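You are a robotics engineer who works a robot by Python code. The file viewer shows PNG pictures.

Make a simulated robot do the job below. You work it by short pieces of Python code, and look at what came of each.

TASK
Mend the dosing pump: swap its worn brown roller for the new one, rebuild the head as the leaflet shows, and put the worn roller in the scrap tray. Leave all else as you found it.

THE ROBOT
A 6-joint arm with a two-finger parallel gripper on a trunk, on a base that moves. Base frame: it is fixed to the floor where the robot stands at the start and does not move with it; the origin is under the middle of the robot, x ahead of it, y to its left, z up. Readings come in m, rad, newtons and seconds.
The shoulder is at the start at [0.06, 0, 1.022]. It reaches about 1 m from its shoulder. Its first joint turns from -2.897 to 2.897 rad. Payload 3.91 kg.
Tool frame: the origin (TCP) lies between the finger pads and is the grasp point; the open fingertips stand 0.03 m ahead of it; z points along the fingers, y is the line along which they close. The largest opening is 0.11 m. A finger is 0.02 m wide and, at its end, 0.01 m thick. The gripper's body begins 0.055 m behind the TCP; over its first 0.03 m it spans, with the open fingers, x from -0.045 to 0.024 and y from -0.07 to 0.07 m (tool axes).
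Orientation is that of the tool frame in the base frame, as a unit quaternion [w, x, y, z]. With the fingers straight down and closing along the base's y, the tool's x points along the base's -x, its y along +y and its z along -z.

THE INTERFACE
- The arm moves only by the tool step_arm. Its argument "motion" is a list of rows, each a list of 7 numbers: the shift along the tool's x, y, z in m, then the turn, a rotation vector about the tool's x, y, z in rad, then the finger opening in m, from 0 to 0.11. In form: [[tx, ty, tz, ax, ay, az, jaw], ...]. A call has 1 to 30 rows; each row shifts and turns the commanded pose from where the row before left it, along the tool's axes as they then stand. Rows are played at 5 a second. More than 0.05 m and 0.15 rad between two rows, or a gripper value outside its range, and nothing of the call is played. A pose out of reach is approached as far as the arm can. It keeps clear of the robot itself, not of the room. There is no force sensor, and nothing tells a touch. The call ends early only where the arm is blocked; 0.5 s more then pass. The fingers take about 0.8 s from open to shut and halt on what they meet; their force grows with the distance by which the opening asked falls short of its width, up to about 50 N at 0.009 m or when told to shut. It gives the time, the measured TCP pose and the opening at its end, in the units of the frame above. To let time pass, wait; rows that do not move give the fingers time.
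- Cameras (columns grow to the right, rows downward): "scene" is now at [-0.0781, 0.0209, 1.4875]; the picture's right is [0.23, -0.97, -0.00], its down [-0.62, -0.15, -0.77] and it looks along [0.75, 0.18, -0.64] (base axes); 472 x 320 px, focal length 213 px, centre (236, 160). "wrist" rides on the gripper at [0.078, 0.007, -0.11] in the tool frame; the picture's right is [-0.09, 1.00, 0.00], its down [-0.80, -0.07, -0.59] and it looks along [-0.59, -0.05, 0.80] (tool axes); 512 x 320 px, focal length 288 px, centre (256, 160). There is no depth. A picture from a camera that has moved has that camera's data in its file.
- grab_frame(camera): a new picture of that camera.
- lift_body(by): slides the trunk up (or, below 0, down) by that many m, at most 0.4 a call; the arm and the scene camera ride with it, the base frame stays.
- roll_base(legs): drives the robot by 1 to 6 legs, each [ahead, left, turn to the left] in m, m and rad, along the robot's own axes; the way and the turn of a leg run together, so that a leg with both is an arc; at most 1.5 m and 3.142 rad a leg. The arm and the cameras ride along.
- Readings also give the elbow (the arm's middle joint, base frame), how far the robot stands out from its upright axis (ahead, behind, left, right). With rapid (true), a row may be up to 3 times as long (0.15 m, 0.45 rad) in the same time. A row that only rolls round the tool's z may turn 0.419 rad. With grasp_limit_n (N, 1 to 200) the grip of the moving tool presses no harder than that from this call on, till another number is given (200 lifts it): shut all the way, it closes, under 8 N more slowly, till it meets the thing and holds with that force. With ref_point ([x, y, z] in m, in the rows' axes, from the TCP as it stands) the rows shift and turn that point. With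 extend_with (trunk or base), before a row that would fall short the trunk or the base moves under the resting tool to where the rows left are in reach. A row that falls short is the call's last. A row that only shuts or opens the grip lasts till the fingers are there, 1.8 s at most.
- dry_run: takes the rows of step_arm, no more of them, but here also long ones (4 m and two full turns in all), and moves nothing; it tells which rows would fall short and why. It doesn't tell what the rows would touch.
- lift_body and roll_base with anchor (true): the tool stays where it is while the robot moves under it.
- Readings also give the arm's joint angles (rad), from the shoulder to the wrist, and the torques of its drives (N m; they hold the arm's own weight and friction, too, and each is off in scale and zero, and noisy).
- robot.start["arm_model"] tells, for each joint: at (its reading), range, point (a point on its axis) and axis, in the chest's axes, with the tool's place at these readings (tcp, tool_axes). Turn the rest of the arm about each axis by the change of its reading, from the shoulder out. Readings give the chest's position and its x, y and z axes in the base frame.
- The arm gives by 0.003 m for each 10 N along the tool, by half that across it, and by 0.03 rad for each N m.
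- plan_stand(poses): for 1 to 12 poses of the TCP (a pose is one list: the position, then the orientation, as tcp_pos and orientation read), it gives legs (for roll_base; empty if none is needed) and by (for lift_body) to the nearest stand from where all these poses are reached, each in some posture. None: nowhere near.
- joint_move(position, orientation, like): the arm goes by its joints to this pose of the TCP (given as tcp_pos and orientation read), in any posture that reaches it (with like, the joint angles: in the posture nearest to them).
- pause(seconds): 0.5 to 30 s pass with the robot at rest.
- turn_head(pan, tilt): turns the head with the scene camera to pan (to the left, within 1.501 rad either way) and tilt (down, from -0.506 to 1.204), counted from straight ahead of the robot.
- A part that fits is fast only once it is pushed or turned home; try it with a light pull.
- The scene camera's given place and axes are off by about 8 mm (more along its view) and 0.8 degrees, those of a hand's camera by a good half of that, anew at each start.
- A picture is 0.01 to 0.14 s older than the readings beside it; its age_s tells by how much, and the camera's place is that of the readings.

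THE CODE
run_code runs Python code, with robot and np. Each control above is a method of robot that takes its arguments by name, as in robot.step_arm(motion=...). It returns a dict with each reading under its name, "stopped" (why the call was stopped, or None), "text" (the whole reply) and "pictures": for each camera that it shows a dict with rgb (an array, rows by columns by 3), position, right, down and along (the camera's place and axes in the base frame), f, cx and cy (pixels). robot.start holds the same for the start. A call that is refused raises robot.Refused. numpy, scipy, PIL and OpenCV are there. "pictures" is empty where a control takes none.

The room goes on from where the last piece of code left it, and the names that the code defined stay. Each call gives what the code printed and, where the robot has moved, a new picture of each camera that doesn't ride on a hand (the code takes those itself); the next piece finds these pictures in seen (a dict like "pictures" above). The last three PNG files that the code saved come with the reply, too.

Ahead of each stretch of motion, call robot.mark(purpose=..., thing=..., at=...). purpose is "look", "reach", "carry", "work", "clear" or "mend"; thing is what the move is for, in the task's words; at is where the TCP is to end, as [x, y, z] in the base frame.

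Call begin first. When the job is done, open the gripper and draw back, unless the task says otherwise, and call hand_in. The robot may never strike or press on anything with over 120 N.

Request:
begin()

```text
The code runs in /workdir/runs/start0.
clock: 0.0
tcp_pos: [0.4347, -0.2478, 1.0847]
orientation: [0.0, 0.0, 1.0, 0.0]
width: 0.1099
joint angles: [0.436, 0.377, 0.0, 1.48, 0.0, 1.285, -0.436]
joint torques: [0.26, -18.0, 1.0, -11.63, -0.79, 0.0, 0.18]
elbow: [0.1591, -0.0462, 1.4363]
trunk travel left (down, up): [-0.437, 0.103]
robot x, y, heading: [0.0007, 0.0028, 0.002]
stands out: [0.512, 0.28, 0.28, 0.317]
chest position: [0.0019, -0.0002, 1.021]
chest axes: [[1.0, 0.0, -0.0007], [0.0, 1.0, 0.0006], [0.0007, -0.0006, 1.0]]
head pan, tilt: [0.236, 0.688]
at 0 s; pictures: scene
```

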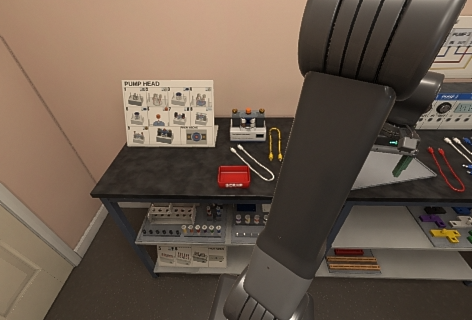

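```python
import numpy as np, cv2, pprint
from PIL import Image
s=robot.start
for k,v in s.items():
    if k!='pictures': print(k, v)
def save(p,name,scale=3,crop=None):
    im=p['rgb']
    if crop is not None: im=im[crop[1]:crop[3],crop[0]:crop[2]]
    im=cv2.resize(np.ascontiguousarray(im),None,fx=scale,fy=scale,interpolation=cv2.INTER_CUBIC)
    Image.fromarray(im).save(name)
r=robot.grab_frame(camera='scene'); print(r['text'])
sc=r['pictures']['scene']
print({k:v for k,v in sc.items() if k!='rgb'})
r=robot.grab_frame(camera='wrist'); w=r['pictures']['wrist']
print({k:v for k,v in w.items() if k!='rgb'})
save(sc,'a.png',3); save(w,'b.png',2); save(sc,'c.png',7,(110,70,300,200))
```

```text
stopped None
text clock: 0.0
tcp_pos: [0.4347, -0.2478, 1.0847]
orientation: [0.0, 0.0, 1.0, 0.0]
width: 0.1099
joint angles: [0.436, 0.377, 0.0, 1.48, 0.0, 1.285, -0.436]
joint torques: [0.26, -18.0, 1.0, -11.63, -0.79, 0.0, 0.18]
elbow: [0.1591, -0.0462, 1.4363]
trunk travel left (down, up): [-0.437, 0.103]
robot x, y, heading: [0.0007, 0.0028, 0.002]
stands out: [0.512, 0.28, 0.28, 0.317]
chest position: [0.0019, -0.0002, 1.021]
chest axes: [[1.0, 0.0, -0.0007], [0.0, 1.0, 0.0006], [0.0007, -0.0006, 1.0]]
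head pan, tilt: [0.236, 0.688]
clock 0.0
tcp_pos [0.4347, -0.2478, 1.0847]
orientation [0.0, 0.0, 1.0, 0.0]
width 0.1099
joint angles [0.436, 0.377, 0.0, 1.48, 0.0, 1.285, -0.436]
joint torques [0.26, -18.0, 1.0, -11.63, -0.79, 0.0, 0.18]
elbow [0.1591, -0.0462, 1.4363]
trunk travel left (down, up) [-0.437, 0.103]
robot x, y, heading [0.0007, 0.0028, 0.002]
stands out [0.512, 0.28, 0.28, 0.317]
chest position [0.0019, -0.0002, 1.021]
chest axes [[1.0, 0.0, -0.0007], [0.0, 1.0, 0.0006], [0.0007, -0.0006, 1.0]]
head pan, tilt [0.236, 0.688]
arm_model {'at': [0.43633, 0.37751, 0.0, 1.48004, 0.0, 1.28404, -0.43633], 'range': [[-2.86234, 2.86234], [-1.46608, 2.05949], [0.0, 0.0], [0.03491, 2.6529], [-2.86234, 2.86234], [-2.00713, 2.00713], [-3.00197, 3.00197]], 'point': [[0.0594, 0.0005, -0.1798], [0.0593, 0.0006, 0.0002], [0.1023, -0.0194, 0.1201], [0.1606, -0.0464, 0.4184], [0.248, -0.0872, 0.338], [0.4333, -0.2455, 0.2689], [0.4333, -0.2456, 0.1989]], 'axis': [[0.0007, -0.0006, -1.0], [0.4227, 0.9063, -0.0003], [0.0, 0.0, 0.0], [0.4227, 0.9063, -0.0003], [0.8695, -0.4056, -0.282], [0.4227, 0.9063, -0.0003], [0.0007, -0.0007, -1.0]], 'slides': [False, False, False, False, False, False, False], 'tcp': [0.4334, -0.2457, 0.0639], 'tool_axes': [[-1.0, 0.0, -0.0007], [0.0, 1.0, -0.0007], [0.0007, -0.0007, -1.0]]}
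taken
{'position': array([-0.0781,  0.0209,  1.4875]), 'right': array([ 2.334e-01, -9.724e-01, -8.000e-04]), 'down': array([-0.6177, -0.1477, -0.7724]), 'along': array([ 0.751 ,  0.1807, -0.6351]), 'f': 213.4, 'cx': 236.0, 'cy': 160.0, 'age_s': 0.034}
{'position': array([ 0.3572, -0.2398,  1.1951]), 'right': array([0.0871, 0.9962, 0.001 ]), 'down': array([ 0.8017, -0.0707,  0.5936]), 'along': array([ 0.5913, -0.051 , -0.8048]), 'f': 288.2, 'cx': 256.0, 'cy': 160.0, 'age_s': 0.044}
at 0 s; pictures: a.png, b.png, c.png
```

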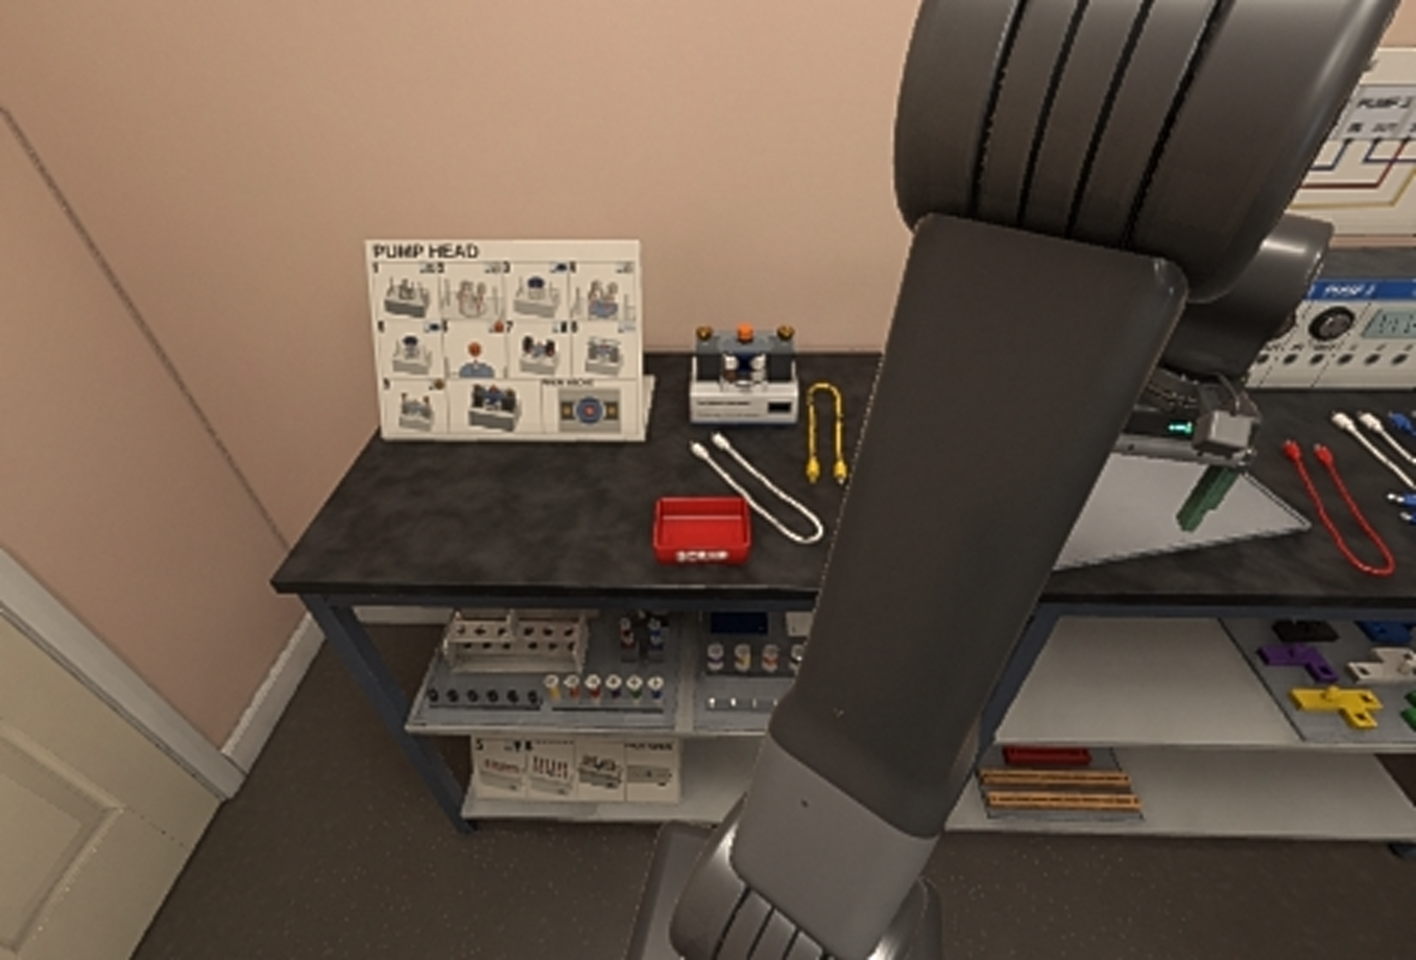

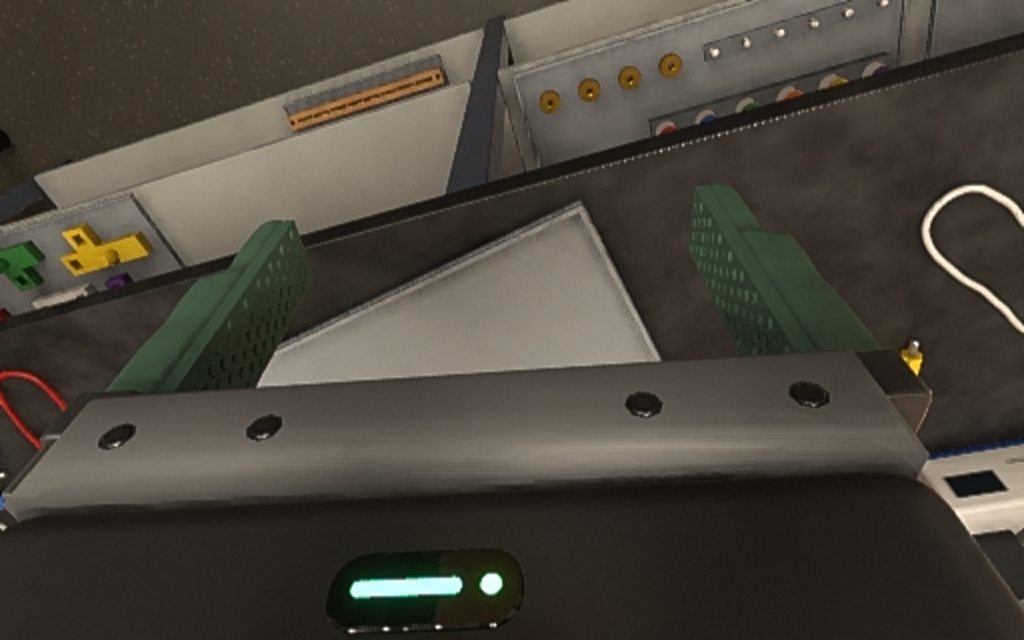

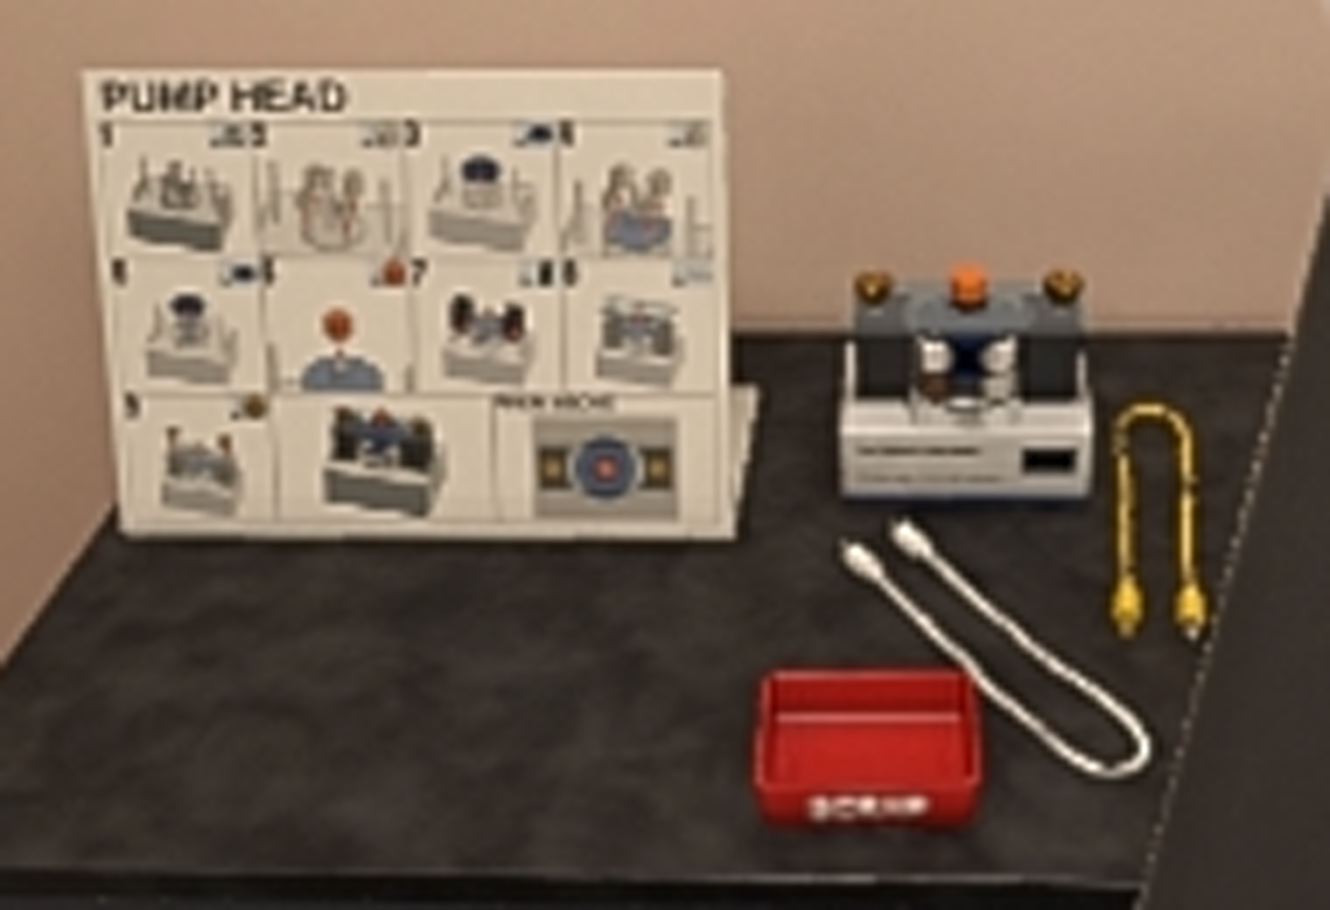

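```python
from scipy.spatial.transform import Rotation as Rot
np.set_printoptions(precision=4,suppress=True,linewidth=160)
def ray(p,u,v):
    d=p['along']+p['right']*(u-p['cx'])/p['f']+p['down']*(v-p['cy'])/p['f']
    return np.array(p['position'],float),d/np.linalg.norm(d)
def onz(p,u,v,z):
    o,d=ray(p,u,v); return o+d*(z-o[2])/d[2]
def proj(p,X):
    X=np.asarray(X,float)-p['position']
    z=X@p['along']
    return np.stack([p['cx']+p['f']*(X@p['right'])/z,p['cy']+p['f']*(X@p['down'])/z],-1)
def tri(obs):
    A=np.zeros((3,3));b=np.zeros(3)
    for p,u,v in obs:
        o,d=ray(p,u,v);M=np.eye(3)-np.outer(d,d);A+=M;b+=M@o
    X=np.linalg.solve(A,b)
    return X,[np.round(proj(p,X)-[u,v],1) for p,u,v in obs]
sc0=sc;w0=w
print(tri([(sc,808/3,541/3),(w,975/2,187/2)]))
print(tri([(sc,841/3,480/3),(w,914/2,345/2)]))
print(tri([(sc,779/3,407/3),(w,975/2,484/2)]))
for z in (0.8,0.85,0.9):
    print(z,[onz(sc,u/3,v/3,z) for u,v in [(272,583),(810,588),(1400,598),(650,353),(880,353)]], [onz(w,u/2,v/2,z) for u,v in [(0,325),(1020,45)]])
save(sc,'a.png',8,(215,95,290,150)); 
```

```text
(array([0.5286, 0.028 , 0.8809]), [array([0.9, 3.2]), array([6.7, 8.9])])
(array([ 0.617 , -0.0013,  0.9192]), [array([0.4, 3.1]), array([5.1, 9.4])])
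(array([0.7949, 0.1129, 0.9035]), [array([-0.2,  3.5]), array([ 4.4, 10.6])])
0.8 [array([0.3683, 0.7631, 0.8   ]), array([0.5362, 0.0217, 0.8   ]), array([ 0.7075, -0.772 ,  0.8   ]), array([1.1382, 0.4463, 0.8   ]), array([ 1.2571, -0.0522,  0.8   ])] [array([ 0.6143, -0.702 ,  0.8   ]), array([0.461, 0.073, 0.8  ])]
0.85 [array([0.3358, 0.7091, 0.85  ]), array([0.4915, 0.0216, 0.85  ]), array([ 0.6504, -0.7143,  0.85  ]), array([1.0497, 0.4153, 0.85  ]), array([ 1.16  , -0.0469,  0.85  ])] [array([ 0.5817, -0.6435,  0.85  ]), array([0.4479, 0.0334, 0.85  ])]
0.9 [array([0.3033, 0.6551, 0.9   ]), array([0.4468, 0.0216, 0.9   ]), array([ 0.5933, -0.6566,  0.9   ]), array([0.9613, 0.3844, 0.9   ]), array([ 1.0629, -0.0416,  0.9   ])] [array([ 0.5492, -0.585 ,  0.9   ]), array([ 0.4347, -0.0062,  0.9   ])]
at 0 s; pictures: a.png
```

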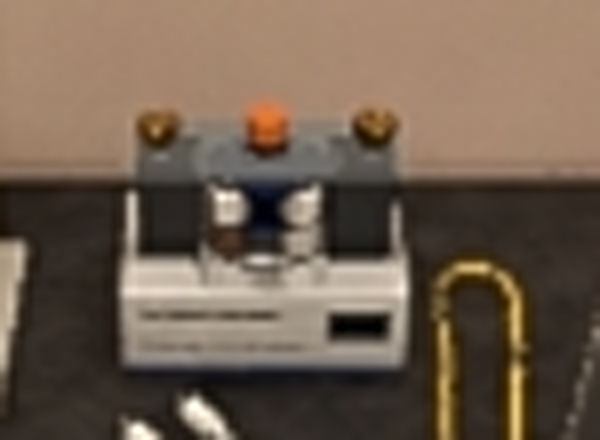

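```python
th=0.218
def uv(X): return np.array([X[0]*np.cos(th)+X[1]*np.sin(th),-X[0]*np.sin(th)+X[1]*np.cos(th),X[2]])
for nm,u,v,z in [('leg',468,832,0),('leg2',1400,857,0),('base',665,825,0.3),('base',935,885,0.3)]:
    print(nm,uv(onz(sc,u/3,v/3,z)))
for z in (0.82,0.85,0.88,0.9):
    print(z)
    for nm,u,v in [('edgeL',272,583),('edgeR',1400,598),('back',670,353),('pumpFL',692,426),('pumpFR',797,426),('leafL',383,440),('leafR',644,441),('scrapFL',657,563),('scrapFR',746,563),('trayc',1310,524),('tray',1056,572)]:
        print('  ',nm,uv(onz(sc,u/3,v/3,z)))
    print('  wrist edge',[uv(onz(w,u/2,v/2,z)) for u,v in [(0,325),(1020,45),(582,203)]])
save(sc,'a.png',6,(130,190,350,320)); save(sc,'b.png',6,(330,10,472,220))
```

```text
leg [0.5131 0.575  0.    ]
leg2 [ 0.4974 -1.4259  0.    ]
base [0.4128 0.1225 0.3   ]
base [ 0.3264 -0.3296  0.3   ]
0.82
   edgeL [0.5072 0.6471 0.82  ]
   edgeR [ 0.5065 -0.8792  0.82  ]
   back [1.1713 0.1418 0.82  ]
   pumpFL [0.895 0.084 0.82 ]
   pumpFR [ 0.8982 -0.108   0.82  ]
   leafL [0.8423 0.6317 0.82  ]
   leafR [0.847  0.1674 0.82  ]
   scrapFL [0.5535 0.1211 0.82  ]
   scrapFR [ 0.5556 -0.0051  0.82  ]
   trayc [ 0.6503 -0.8608  0.82  ]
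   tray [ 0.5458 -0.4375  0.82  ]
  wrist edge [array([ 0.4403, -0.7926,  0.82  ]), array([ 0.4573, -0.0427,  0.82  ]), array([ 0.4781, -0.3165,  0.82  ])]
0.85
   edgeL [0.4812 0.6197 0.85  ]
   edgeR [ 0.4805 -0.8381  0.85  ]
   back [1.1154 0.1371 0.85  ]
   pumpFL [0.8516 0.0819 0.85  ]
   pumpFR [ 0.8546 -0.1015  0.85  ]
   leafL [0.8013 0.605  0.85  ]
   leafR [0.8057 0.1616 0.85  ]
   scrapFL [0.5254 0.1173 0.85  ]
   scrapFR [ 0.5274 -0.0032  0.85  ]
   trayc [ 0.6178 -0.8204  0.85  ]
   tray [ 0.518  -0.4162  0.85  ]
  wrist edge [array([ 0.4288, -0.7541,  0.85  ]), array([ 0.4445, -0.0642,  0.85  ]), array([ 0.4636, -0.3161,  0.85  ])]
0.88
   edgeL [0.4552 0.5923 0.88  ]
   edgeR [ 0.4545 -0.7969  0.88  ]
   back [1.0595 0.1324 0.88  ]
   pumpFL [0.8081 0.0798 0.88  ]
   pumpFR [ 0.811 -0.095  0.88 ]
   leafL [0.7602 0.5783 0.88  ]
   leafR [0.7644 0.1557 0.88  ]
   scrapFL [0.4973 0.1135 0.88  ]
   scrapFR [ 0.4992 -0.0013  0.88  ]
   trayc [ 0.5854 -0.7801  0.88  ]
   tray [ 0.4903 -0.3948  0.88  ]
  wrist edge [array([ 0.4173, -0.7156,  0.88  ]), array([ 0.4317, -0.0857,  0.88  ]), array([ 0.4491, -0.3157,  0.88  ])]
0.9
   edgeL [0.4378 0.574  0.9   ]
   edgeR [ 0.4372 -0.7694  0.9   ]
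   back [1.0223 0.1293 0.9   ]
   pumpFL [0.7791 0.0784 0.9   ]
   pumpFR [ 0.7819 -0.0906  0.9   ]
   leafL [0.7328 0.5605 0.9   ]
   leafR [0.7369 0.1518 0.9   ]
   scrapFL [0.4785 0.111  0.9   ]
   scrapFR [ 0.4804 -0.      0.9   ]
   trayc [ 0.5637 -0.7532  0.9   ]
   tray [ 0.4718 -0.3806  0.9   ]
  wrist edge [array([ 0.4097, -0.69  ,  0.9   ]), array([ 0.4231, -0.1   ,  0.9   ]), array([ 0.4395, -0.3154,  0.9   ])]
at 0 s; pictures: a.png, b.png
```

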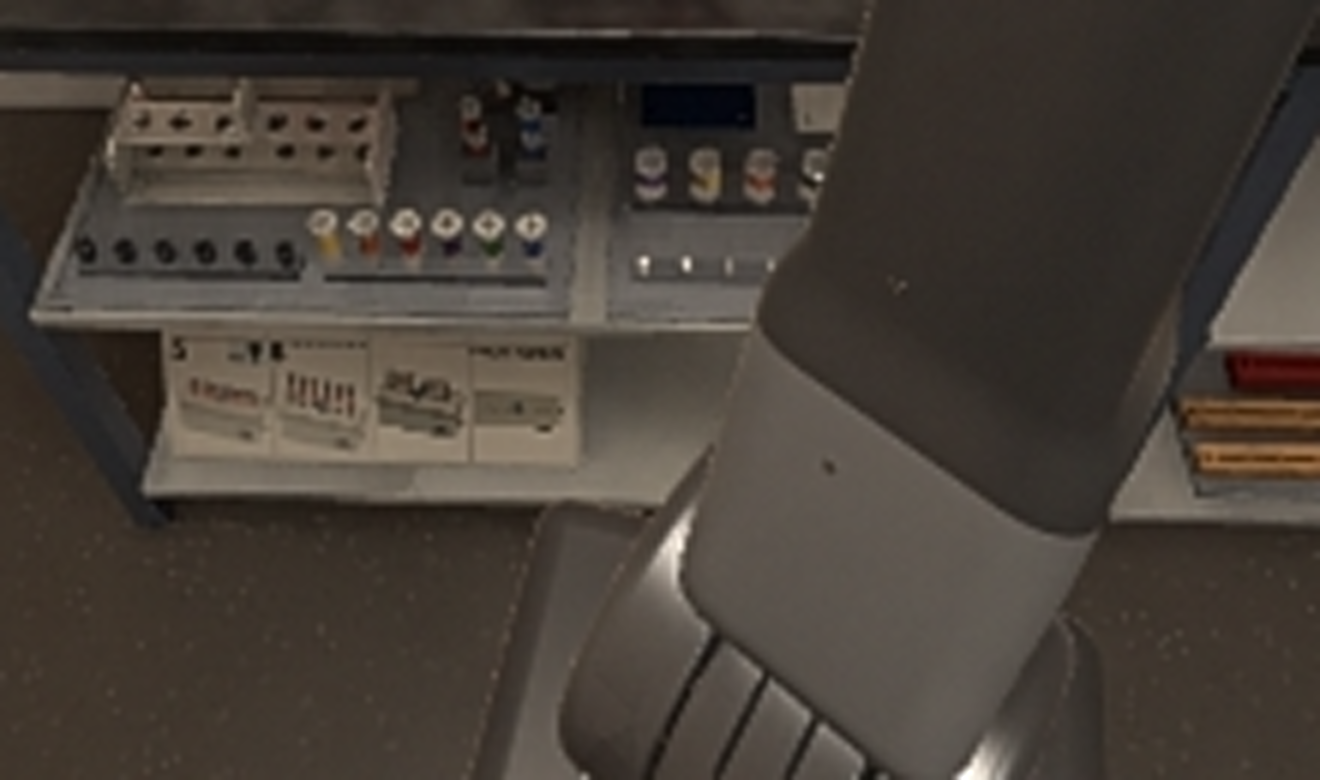

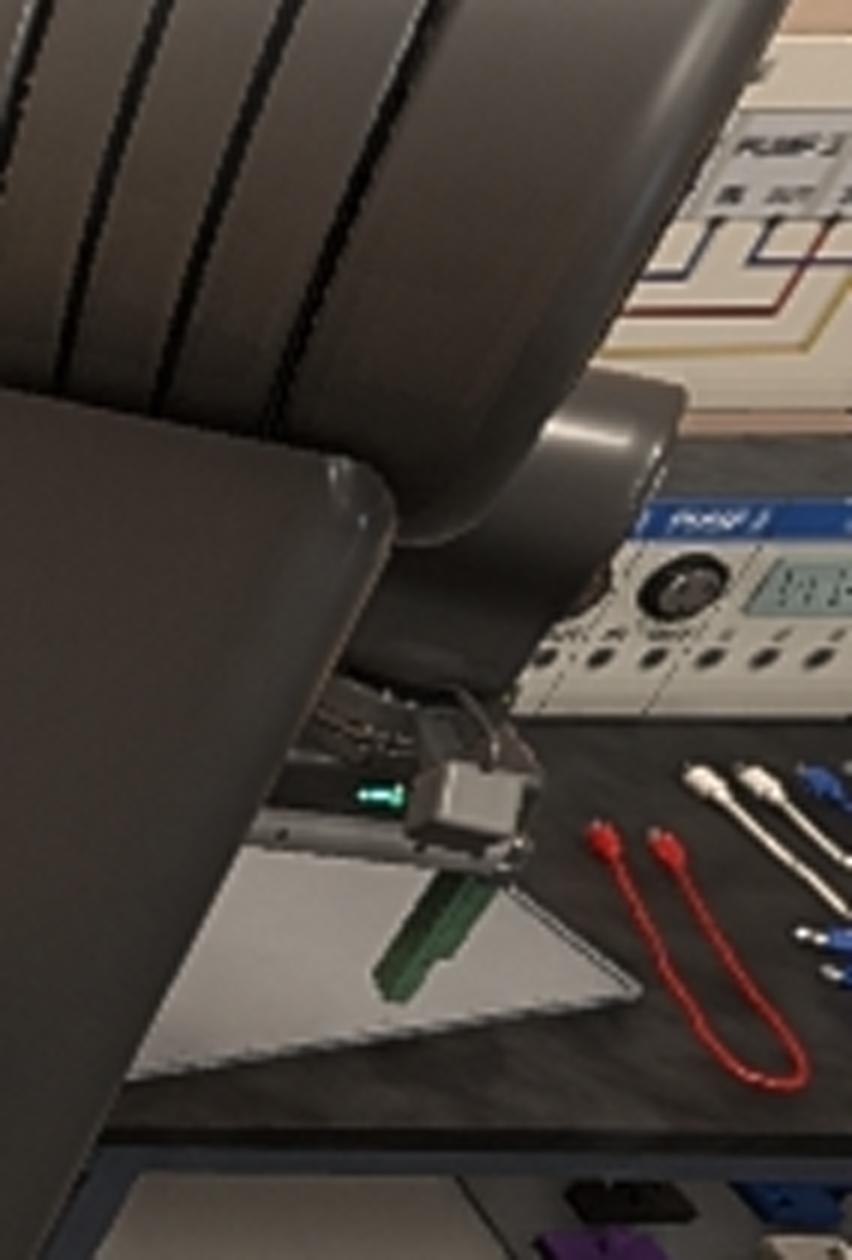

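```python
def xy(u,v,z): return np.array([u*np.cos(th)-v*np.sin(th),u*np.sin(th)+v*np.cos(th),z])
tgt=xy(0.14,-0.15,0)
Rz=lambda a: Rot.from_rotvec([0,0,a]).as_matrix()
leg=Rz(-th/2)@tgt*(th/2)/np.sin(th/2)
endp=tgt+Rz(th)@np.array([0.4347,-0.2478,1.0847+0.09])
robot.mark(purpose='reach',thing='dosing pump',at=endp.tolist())
r=robot.lift_body(by=0.09); 
g=robot.grab_frame(camera='wrist')['pictures']['wrist']; w1=g
r=robot.roll_base(legs=[[float(leg[0]),float(leg[1]),th]]); print(r['text'])
sc2=robot.grab_frame(camera='scene')['pictures']['scene']
w2=robot.grab_frame(camera='wrist')['pictures']['wrist']
save(sc2,'a.png',3); save(w2,'b.png',2)
```

```text
clock: 3.6
tcp_pos: [0.6451, -0.2643, 1.1753]
orientation: [0.0, -0.106, 0.994, 0.001]
width: 0.1099
joint angles: [0.436, 0.379, 0.0, 1.478, 0.0, 1.286, -0.436]
joint torques: [-0.09, -18.89, 0.64, -11.75, -0.69, 0.04, 0.17]
elbow: [0.337, -0.1268, 1.5294]
trunk travel left (down, up): [-0.527, 0.013]
robot x, y, heading: [0.1665, -0.113, 0.216]
stands out: [0.513, 0.28, 0.28, 0.317]
chest position: [0.169, -0.1149, 1.1118]
chest axes: [[0.9772, 0.2123, -0.0009], [-0.2123, 0.9772, 0.0008], [0.001, -0.0006, 1.0]]
head pan, tilt: [0.236, 0.688]
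at 4 s; pictures: scene, a.png, b.png
```

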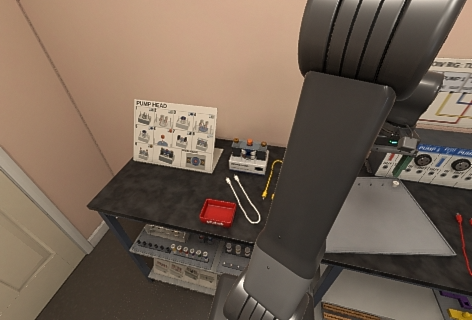

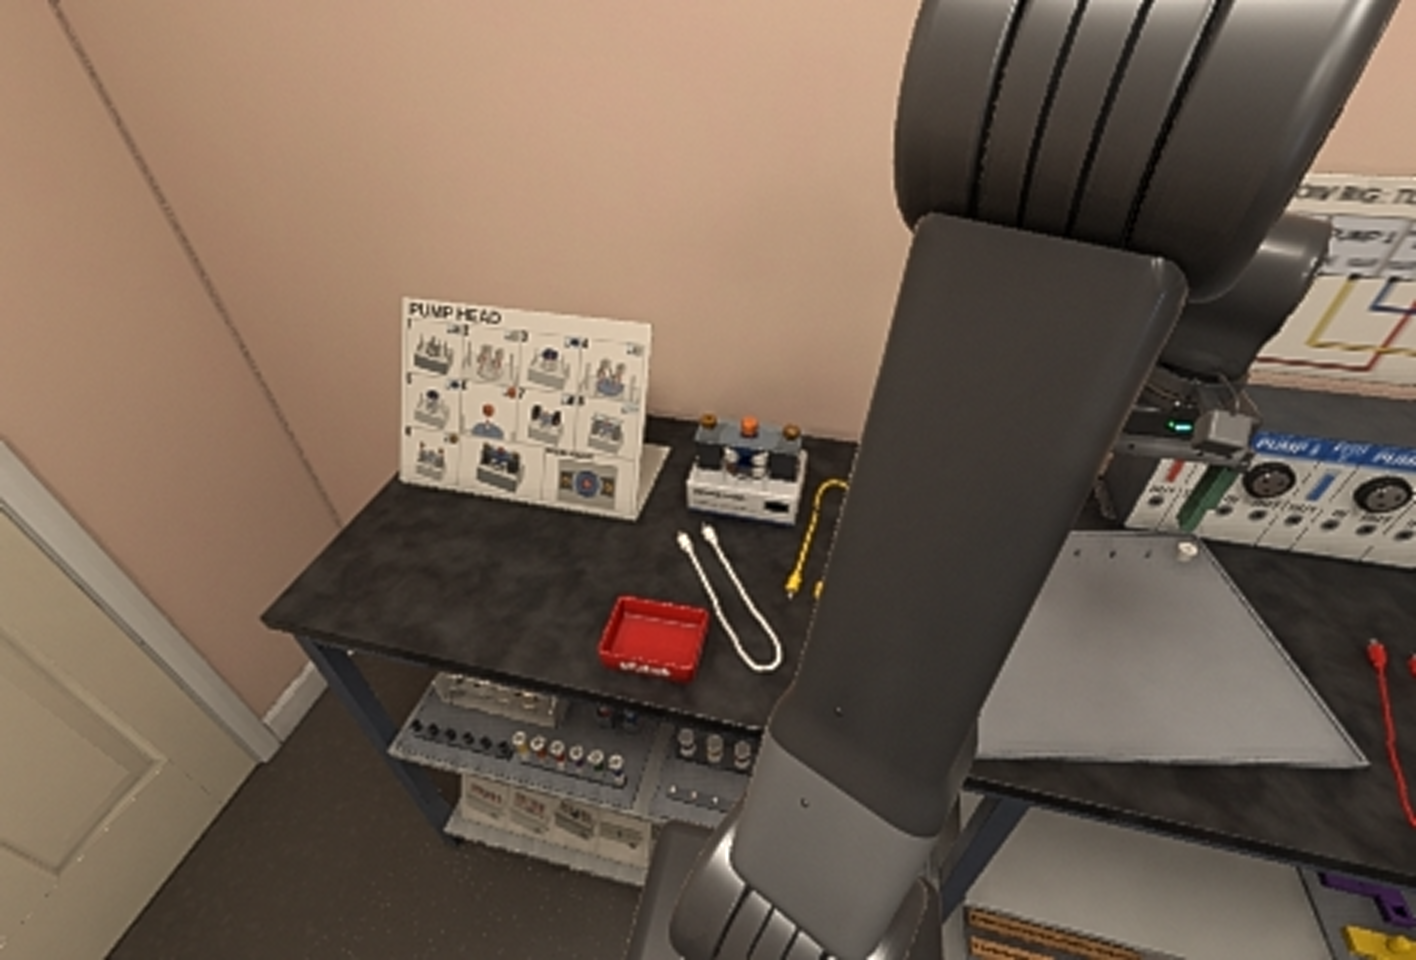

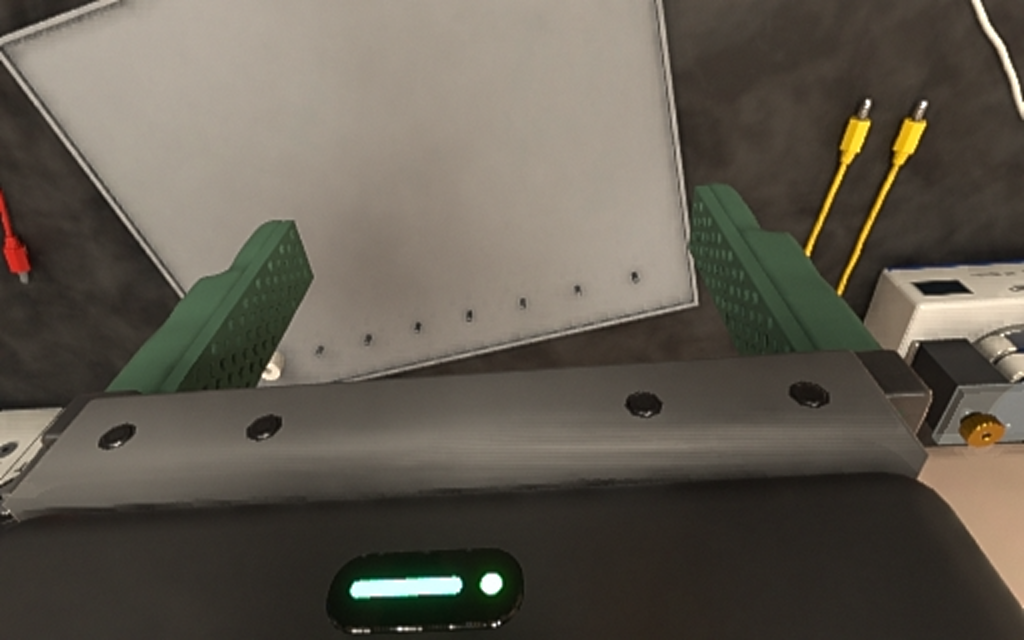

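```python
for nm,a,b in [('lTL',(366,240),(403,297)),('lTR',(639,240),(651,324)),('lBL',(383,440),(401,481)),('lBR',(644,441),(636,520)),('knob',(744,331),(749,425)),('nutL',(704,332),(709,421)),('nutR',(786,332),(792,432)),('edge',(272,583),(262,619)),('trayc',(1310,524),(1368,765)),('white',(808,541),(765,669))]:
    X,e=tri([(sc0,a[0]/3,a[1]/3),(sc2,b[0]/3,b[1]/3)]); print(nm,uv(X),e)
print('nutR',[ (uv(x[0]),x[1]) for x in [tri([(sc0,786/3,332/3),(sc2,792/3,432/3),(w2,984/2,432/2)])]])
X,e=tri([(w0,914/2,345/2),(w2,867/2,102/2)]);print(uv(X),e)
X,e=tri([(w0,975/2,484/2),(w2,942/2,288/2)]);print(uv(X),e)
print(r.keys()); print(r['orientation'], r['tcp_pos'])
save(w1,'a.png',2)
```

```text
lTL [0.9048 0.576  1.1508] [array([-0., -0.]), array([-0.,  0.])]
lTR [0.8972 0.1575 1.1546] [array([0.2, 0.2]), array([-0.2, -0.2])]
lBL [0.7692 0.5844 0.8739] [array([-0.1, -0.1]), array([0.1, 0.1])]
lBR [0.7579 0.1547 0.8846] [array([0., 0.]), array([-0., -0.])]
knob [ 0.8504 -0.0034  1.0305] [array([0.2, 0.2]), array([-0.2, -0.2])]
nutL [0.8526 0.0591 1.027 ] [array([0.2, 0.3]), array([-0.2, -0.3])]
nutR [ 0.8457 -0.0687  1.0316] [array([0.2, 0.2]), array([-0.2, -0.3])]
edge [0.4681 0.6057 0.8646] [array([0.1, 0.1]), array([-0.1, -0.1])]
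trayc [ 0.5357 -0.719   0.9256] [array([0.2, 0.1]), array([-0.2, -0.1])]
white [ 0.5397 -0.0868  0.879 ] [array([0.4, 0.3]), array([-0.3, -0.4])]
nutR [(array([ 0.8511, -0.0717,  1.015 ]), [array([0.5, 2.9]), array([0.3, 2.2]), array([10.2, 15.8])])]
[ 0.6392 -0.1262  0.8578] [array([-14.9,  -0.7]), array([14.7,  0. ])]
[ 0.7812 -0.067   0.8946] [array([-0.8, -0.3]), array([0.8, 0.2])]
dict_keys(['stopped', 'text', 'clock', 'tcp_pos', 'orientation', 'width', 'joint angles', 'joint torques', 'elbow', 'trunk travel left (down, up)', 'robot x, y, heading', 'stands out', 'chest position', 'chest axes', 'head pan, tilt', 'pictures'])
[0.0, -0.106, 0.994, 0.001] [0.6451, -0.2643, 1.1753]
at 4 s; pictures: a.png
```

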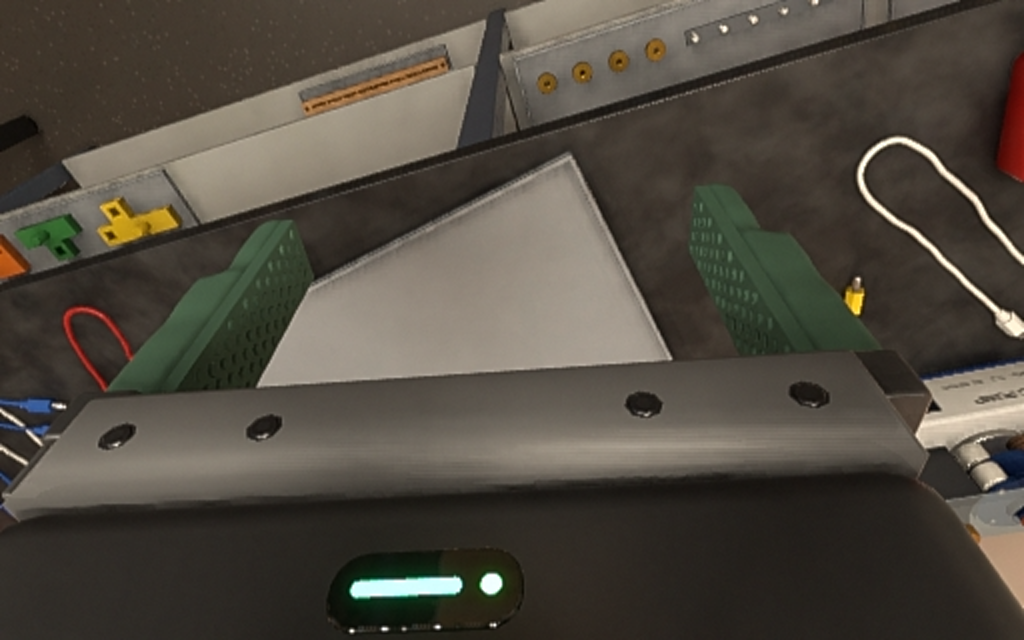

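```python
from scipy.spatial.transform import Slerp
B=Rz(th)   # bench frame -> base frame
R0=np.array([[-1,0,0],[0,1,0],[0,0,-1.]])
def Rt(yaw=0,pitch=0,roll=0):
    # tool orientation in bench frame; degrees; pitch>0 leans the fingers away from the robot
    return Rz(np.radians(yaw))@Rot.from_rotvec([0,-np.radians(pitch),0]).as_matrix()@Rot.from_rotvec([np.radians(roll),0,0]).as_matrix()@R0
def q2R(q): return Rot.from_quat([q[1],q[2],q[3],q[0]]).as_matrix()
def camM(p): return np.stack([p['right'],p['down'],p['along']],1)
def orth(M):
    U,_,V=np.linalg.svd(M); return U@V
# camera axes in tool frame (from the pictures so far)
Ctool=orth(sum(q2R(q).T@camM(p) for q,p in [([0,0,1,0],w0),(r['orientation'],w2)]))
ctool=q2R([0,0,1,0]).T@(w0['position']-np.array([0.4347,-0.2478,1.0847]))
print(Ctool,ctool)
ST={'last':r,'jaw':0.11}
def state():
    g=robot.grab_frame(camera='wrist'); p=g['pictures']['wrist']
    rr=g if 'tcp_pos' in g else ST['last']
    R=orth(camM(p))@Ctool.T
    return B.T@np.array(rr['tcp_pos']),B.T@R,p,rr
shots={}
def snap(name,show=None,scale=2,n=1):
    P,R,p,rr=state()
    if n>1:
        acc=p['rgb'].astype(float)
        for i in range(n-1): acc+=robot.grab_frame(camera='wrist')['pictures']['wrist']['rgb']
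        p=dict(p);p['rgb']=(acc/n+.5).astype(np.uint8)
    shots[name]=dict(P=P,R=R,rgb=p['rgb'],raw=p,width=rr.get('width'))
    if show: save(p,show,scale)
    return shots[name]
def dense(P,R,j,wps,blend):
    pts=[(np.array(P,float),R,j)]
    for wp in wps:
        pts.append((np.array(wp[0],float),wp[1] if wp[1] is not None else pts[-1][1],wp[2] if len(wp)>2 and wp[2] is not None else pts[-1][2]))
    def lerp(a,b,t):
        return (a[0]+(b[0]-a[0])*t,a[1]@Rot.from_rotvec(Rot.from_matrix(a[1].T@b[1]).as_rotvec()*t).as_matrix(),a[2]+(b[2]-a[2])*t)
    out=[pts[0]];cur=pts[0]
    for i in range(1,len(pts)):
        bl=blend[i-1] if isinstance(blend,(list,tuple)) and i<len(pts)-1 else (blend if not isinstance(blend,(list,tuple)) else 0)
        if i<len(pts)-1 and bl>0:
            l1=np.linalg.norm(pts[i][0]-pts[i-1][0]);l2=np.linalg.norm(pts[i+1][0]-pts[i][0])
            a=lerp(pts[i],pts[i-1],min(.5,bl/max(l1,1e-6)));b=lerp(pts[i],pts[i+1],min(.5,bl/max(l2,1e-6)))
            out+=[lerp(cur,a,t) for t in np.linspace(0,1,60)[1:]]
            out+=[lerp(lerp(a,pts[i],t),lerp(pts[i],b,t),t) for t in np.linspace(0,1,30)[1:]]
            cur=b
        else:
            out+=[lerp(cur,pts[i],t) for t in np.linspace(0,1,60)[1:]];cur=pts[i]
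    return out,lerp
def mkrows(P,R,j,wps,step=0.04,astep=0.12,blend=0.04,ease=True,rstep=None):
    D,lerp=dense(P,R,j,wps,blend)
    ds=[]
    for a,b in zip(D[:-1],D[1:]):
        ds.append(max(np.linalg.norm(b[0]-a[0])/step,np.linalg.norm(Rot.from_matrix(a[1].T@b[1]).as_rotvec())/astep,1e-7))
    S=np.r_[0,np.cumsum(ds)];L=S[-1]
    n=max(1,int(np.ceil(L+(1.3 if ease and L>0.7 else 0))))
    wgt=np.ones(n)
    if ease and n>=3: wgt[0]=.5;wgt[-1]=.35
    if ease and n>=6: wgt[-2]=.85
    ss=np.cumsum(wgt)/wgt.sum()*L
    rows=[];prev=D[0]
    for s_ in ss:
        k=min(max(np.searchsorted(S,s_),1),len(S)-1)
        c=lerp(D[k-1],D[k],np.clip((s_-S[k-1])/(S[k]-S[k-1]),0,1))
        rows.append([*(prev[1].T@(c[0]-prev[0])),*Rot.from_matrix(prev[1].T@c[1]).as_rotvec(),float(np.clip(c[2],0,0.11))]);prev=c
    return [[float(x) for x in rw] for rw in rows]
def ypr(R):
    return Rot.from_matrix(R@R0.T).as_euler('ZYX',degrees=True)*[1,-1,1]
def report(rr):
    P,R,_,_=state()
    print('P',P,'ypr',np.round(ypr(R),2),'w',rr['width'],'stop',rr['stopped'],'t',rr['clock'],'q',rr['joint angles'],'tau',rr['joint torques'])
def play(rows,quiet=False,**kw):
    for i in range(0,len(rows),30):
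        rr=robot.step_arm(motion=rows[i:i+30],**kw); ST['last']=rr; ST['jaw']=rows[i:i+30][-1][6]
        if rr['stopped']: print('STOPPED',rr['text']); break
    if not quiet: report(rr)
    return rr
def go(wps,dry=False,kw={},frm=None,quiet=False,**o):
    P,R,_,_=state()
    if frm is not None: P,R=frm
    rows=mkrows(P,R,ST['jaw'],wps,**o)
    if dry:
        print(len(rows),robot.dry_run(motion=rows[:30])['text']); return
    return play(rows,quiet=quiet,**kw)
def mark(purpose,thing,P): robot.mark(purpose=purpose,thing=thing,at=[float(x) for x in B@np.array(P,float)])
def fromcam(C,R): return np.array(C)-R@ctool
print(state()[:2])
for k,(nm,p,q,t) in enumerate([('w0',w0,[0,0,1,0],None),('w1',w1,None,None),('w2',w2,None,None)]):
    R=B.T@orth(camM(p))@Ctool.T; shots[nm]=dict(P=B.T@p['position']-R@ctool,R=R,rgb=p['rgb'],raw=p,width=.11)
RA=Rt(5,36);PA=fromcam([0.61,-0.02,1.11],RA);print(PA)
RB=Rt(8,45);PB=fromcam([0.61,0.34,1.17],RB);print(PB)
go([(PA,RA,0.11),(PB,RB,.11)],dry=True)
```

```text
[[-0.0868 -0.8022 -0.5907]
 [ 0.9962 -0.0697 -0.0516]
 [ 0.0002 -0.5929  0.8052]] [ 0.0775  0.008  -0.1104]
(array([ 0.5727, -0.3976,  1.1753]), array([[-1.    ,  0.0052, -0.0006],
       [ 0.0052,  1.    ,  0.0009],
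       [ 0.0006,  0.0009, -1.    ]]))
[ 0.7378 -0.0168  1.0662]
[0.7427 0.3506 1.1467]
22 every row is in reach
at 4 s; pictures: scene
```

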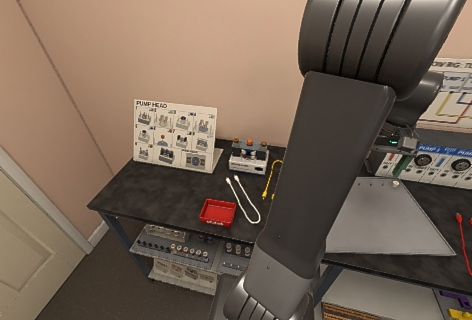

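```python
mark('look','leaflet',PB)
go([(PA,RA,0.11)]); snap('pA','a.png',2.5,n=4)
go([(PB,RB,0.11)]); s_=snap('lB',n=4)
def saveflip(s_,name,scale=3,crop=(0,0,512,200)):
    im=s_['rgb'][crop[1]:crop[3],crop[0]:crop[2]][::-1,::-1]
    Image.fromarray(cv2.resize(np.ascontiguousarray(im),None,fx=scale,fy=scale,interpolation=cv2.INTER_CUBIC)).save(name)
saveflip(shots['pA'],'a.png');saveflip(s_,'b.png')
```

```text
P [ 0.7393 -0.0171  1.0662] ypr [ 4.9  35.85  0.14] w 0.1099 stop None t 7.3 q [-0.375, 0.576, 0.0, 1.834, -0.923, 0.204, 1.143] tau [-0.21, -21.76, 1.15, -8.26, -0.39, -0.27, 0.13]
P [0.7401 0.351  1.1464] ypr [ 7.86 45.25  0.08] w 0.1099 stop None t 10.1 q [-0.951, 0.843, 0.0, 1.129, -0.841, 0.756, 1.318] tau [0.3, -32.04, 0.22, -11.63, -0.92, -0.23, 0.17]
at 10 s; pictures: scene, a.png, b.png
```

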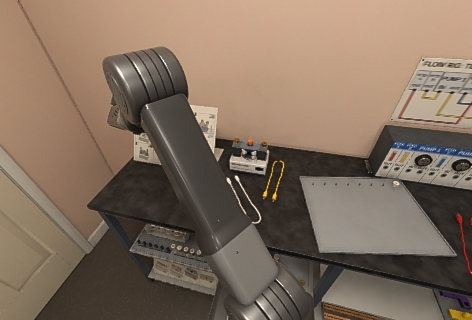

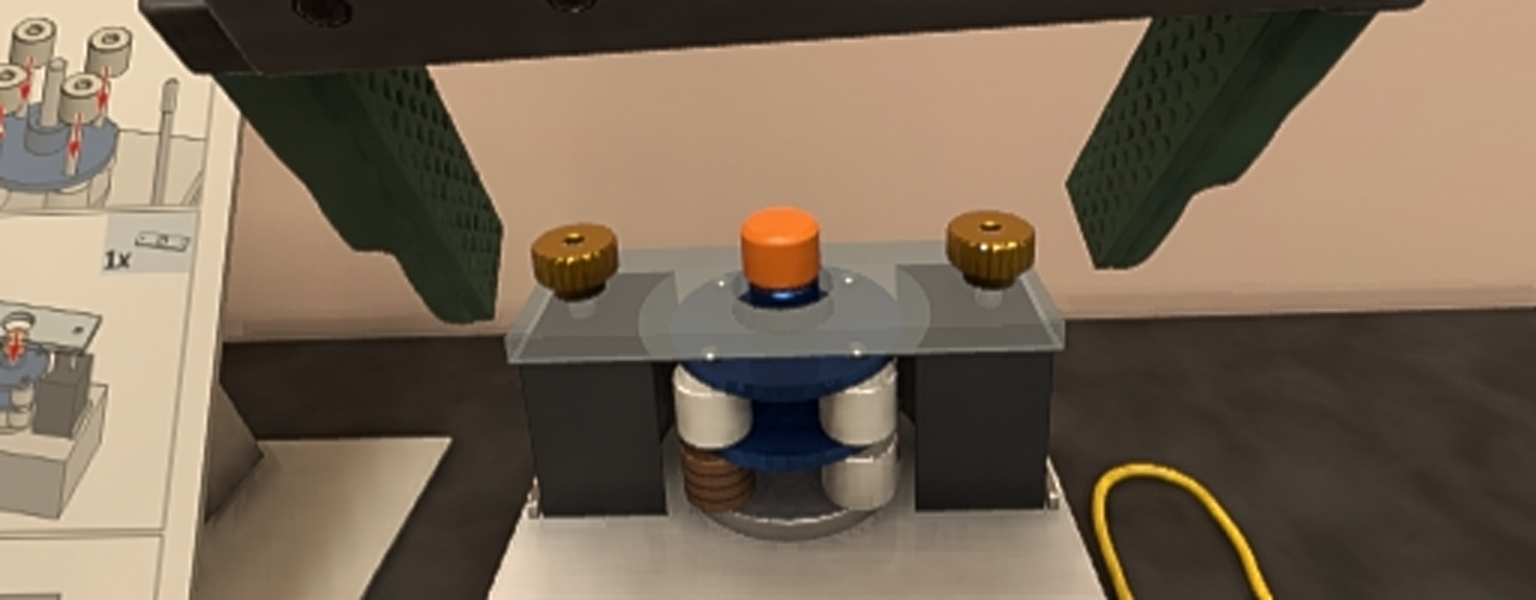

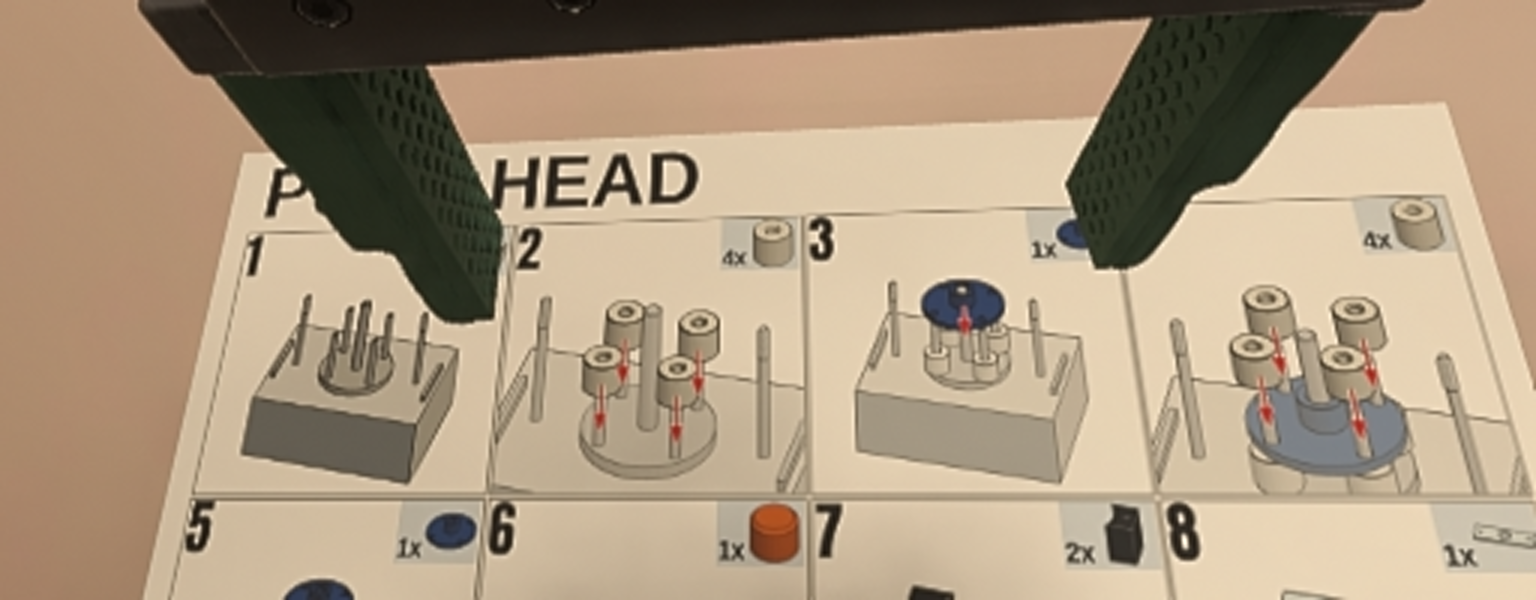

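```python
RC=Rt(8,44);PC=fromcam([0.595,0.33,1.125],RC)
RD=Rt(8,42);PD=fromcam([0.58,0.30,1.055],RD);print(PC,PD)
mark('look','leaflet',PD)
go([(PC,RC,0.11)]); snap('lC',n=4)
go([(PD,RD,0.11)]); snap('lD',n=4)
saveflip(shots['lC'],'a.png');saveflip(shots['lD'],'b.png')
```

```text
[0.7273 0.3405 1.0994] [0.7113 0.3104 1.0248]
P [0.7265 0.3405 1.0985] ypr [ 8.27 43.9  -0.42] w 0.1099 stop None t 11.0 q [-0.951, 0.864, 0.0, 1.239, -0.925, 0.681, 1.445] tau [0.45, -31.39, 0.75, -10.96, -0.7, -0.17, 0.17]
P [0.7124 0.3126 1.0261] ypr [ 7.9  42.36 -0.02] w 0.1099 stop None t 12.7 q [-0.915, 0.904, 0.0, 1.415, -1.141, 0.541, 1.705] tau [0.37, -30.46, 0.75, -9.05, -0.41, 0.19, 0.19]
at 13 s; pictures: scene, a.png, b.png
```

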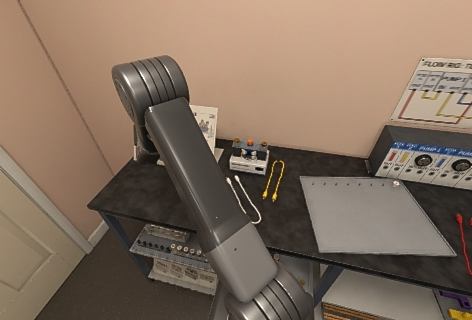

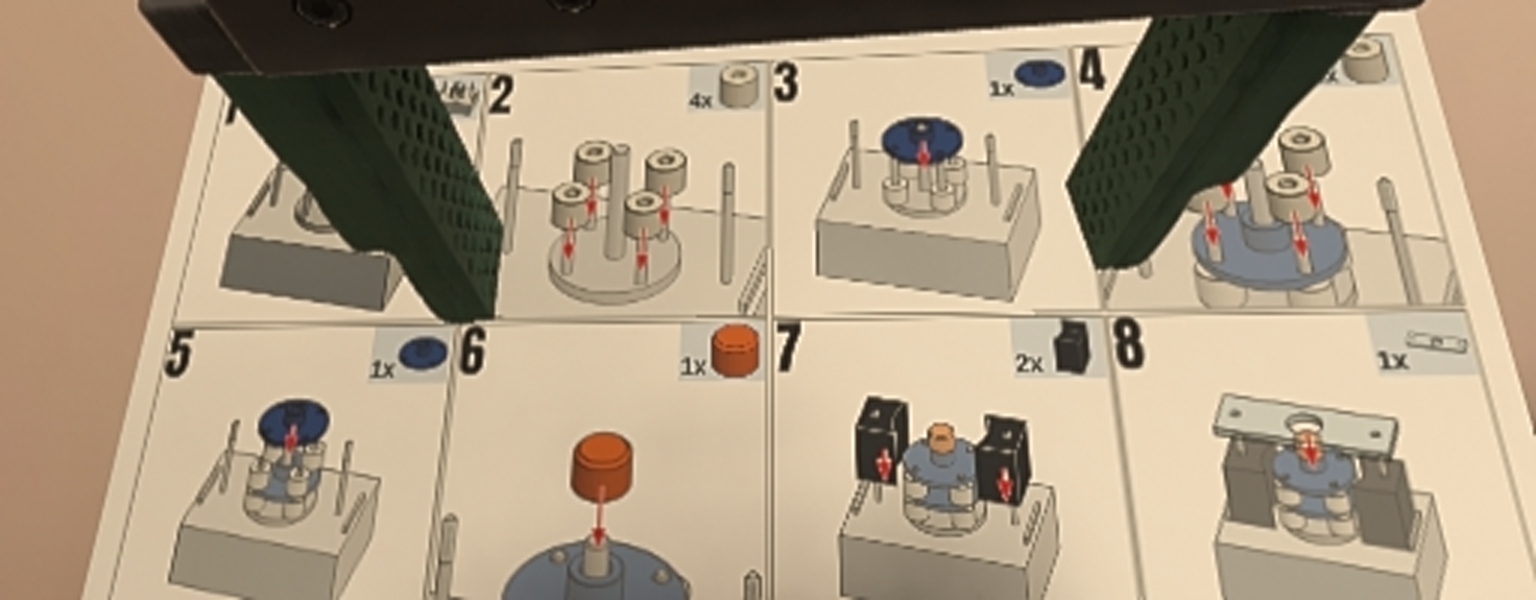

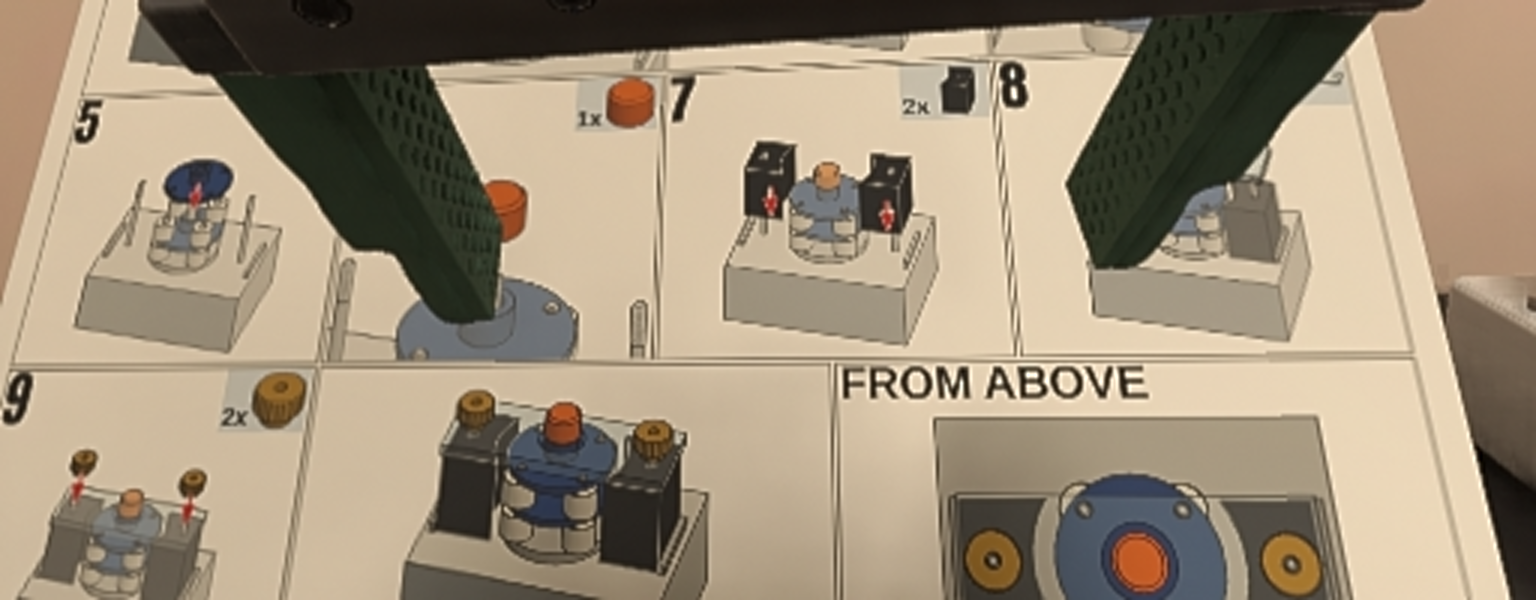

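```python
def zoom(name,x0,y0,x1,y1,sc=8):
    # crop given in coordinates of the flipped 3x picture
    im=shots[name]['rgb'][0:200][::-1,::-1][y0//3:y1//3,x0//3:x1//3]
    return cv2.resize(np.ascontiguousarray(im),None,fx=sc,fy=sc,interpolation=cv2.INTER_LANCZOS4)
def sheet(ims,name,cols=2):
    h=max(i.shape[0] for i in ims);w_=max(i.shape[1] for i in ims)
    rows=int(np.ceil(len(ims)/cols));S=np.zeros((rows*h,cols*w_,3),np.uint8)
    for k,i in enumerate(ims): S[k//cols*h:k//cols*h+i.shape[0],k%cols*w_:k%cols*w_+i.shape[1]]=i
    Image.fromarray(S).save(name)
sheet([zoom('lB',200,230,500,500,7),zoom('lB',500,230,810,500,7),zoom('lB',820,230,1130,500,7),zoom('lB',1150,230,1460,500,7)],'a.png')
sheet([zoom('lC',780,330,1090,600,7),zoom('lC',1180,330,1490,600,7),zoom('lD',0,360,310,600,7),zoom('lD',400,360,720,600,7)],'b.png')
sheet([zoom('pA',480,180,1090,570,7)],'c.png',1)
```

```text
at 13 s; pictures: a.png, b.png, c.png
```

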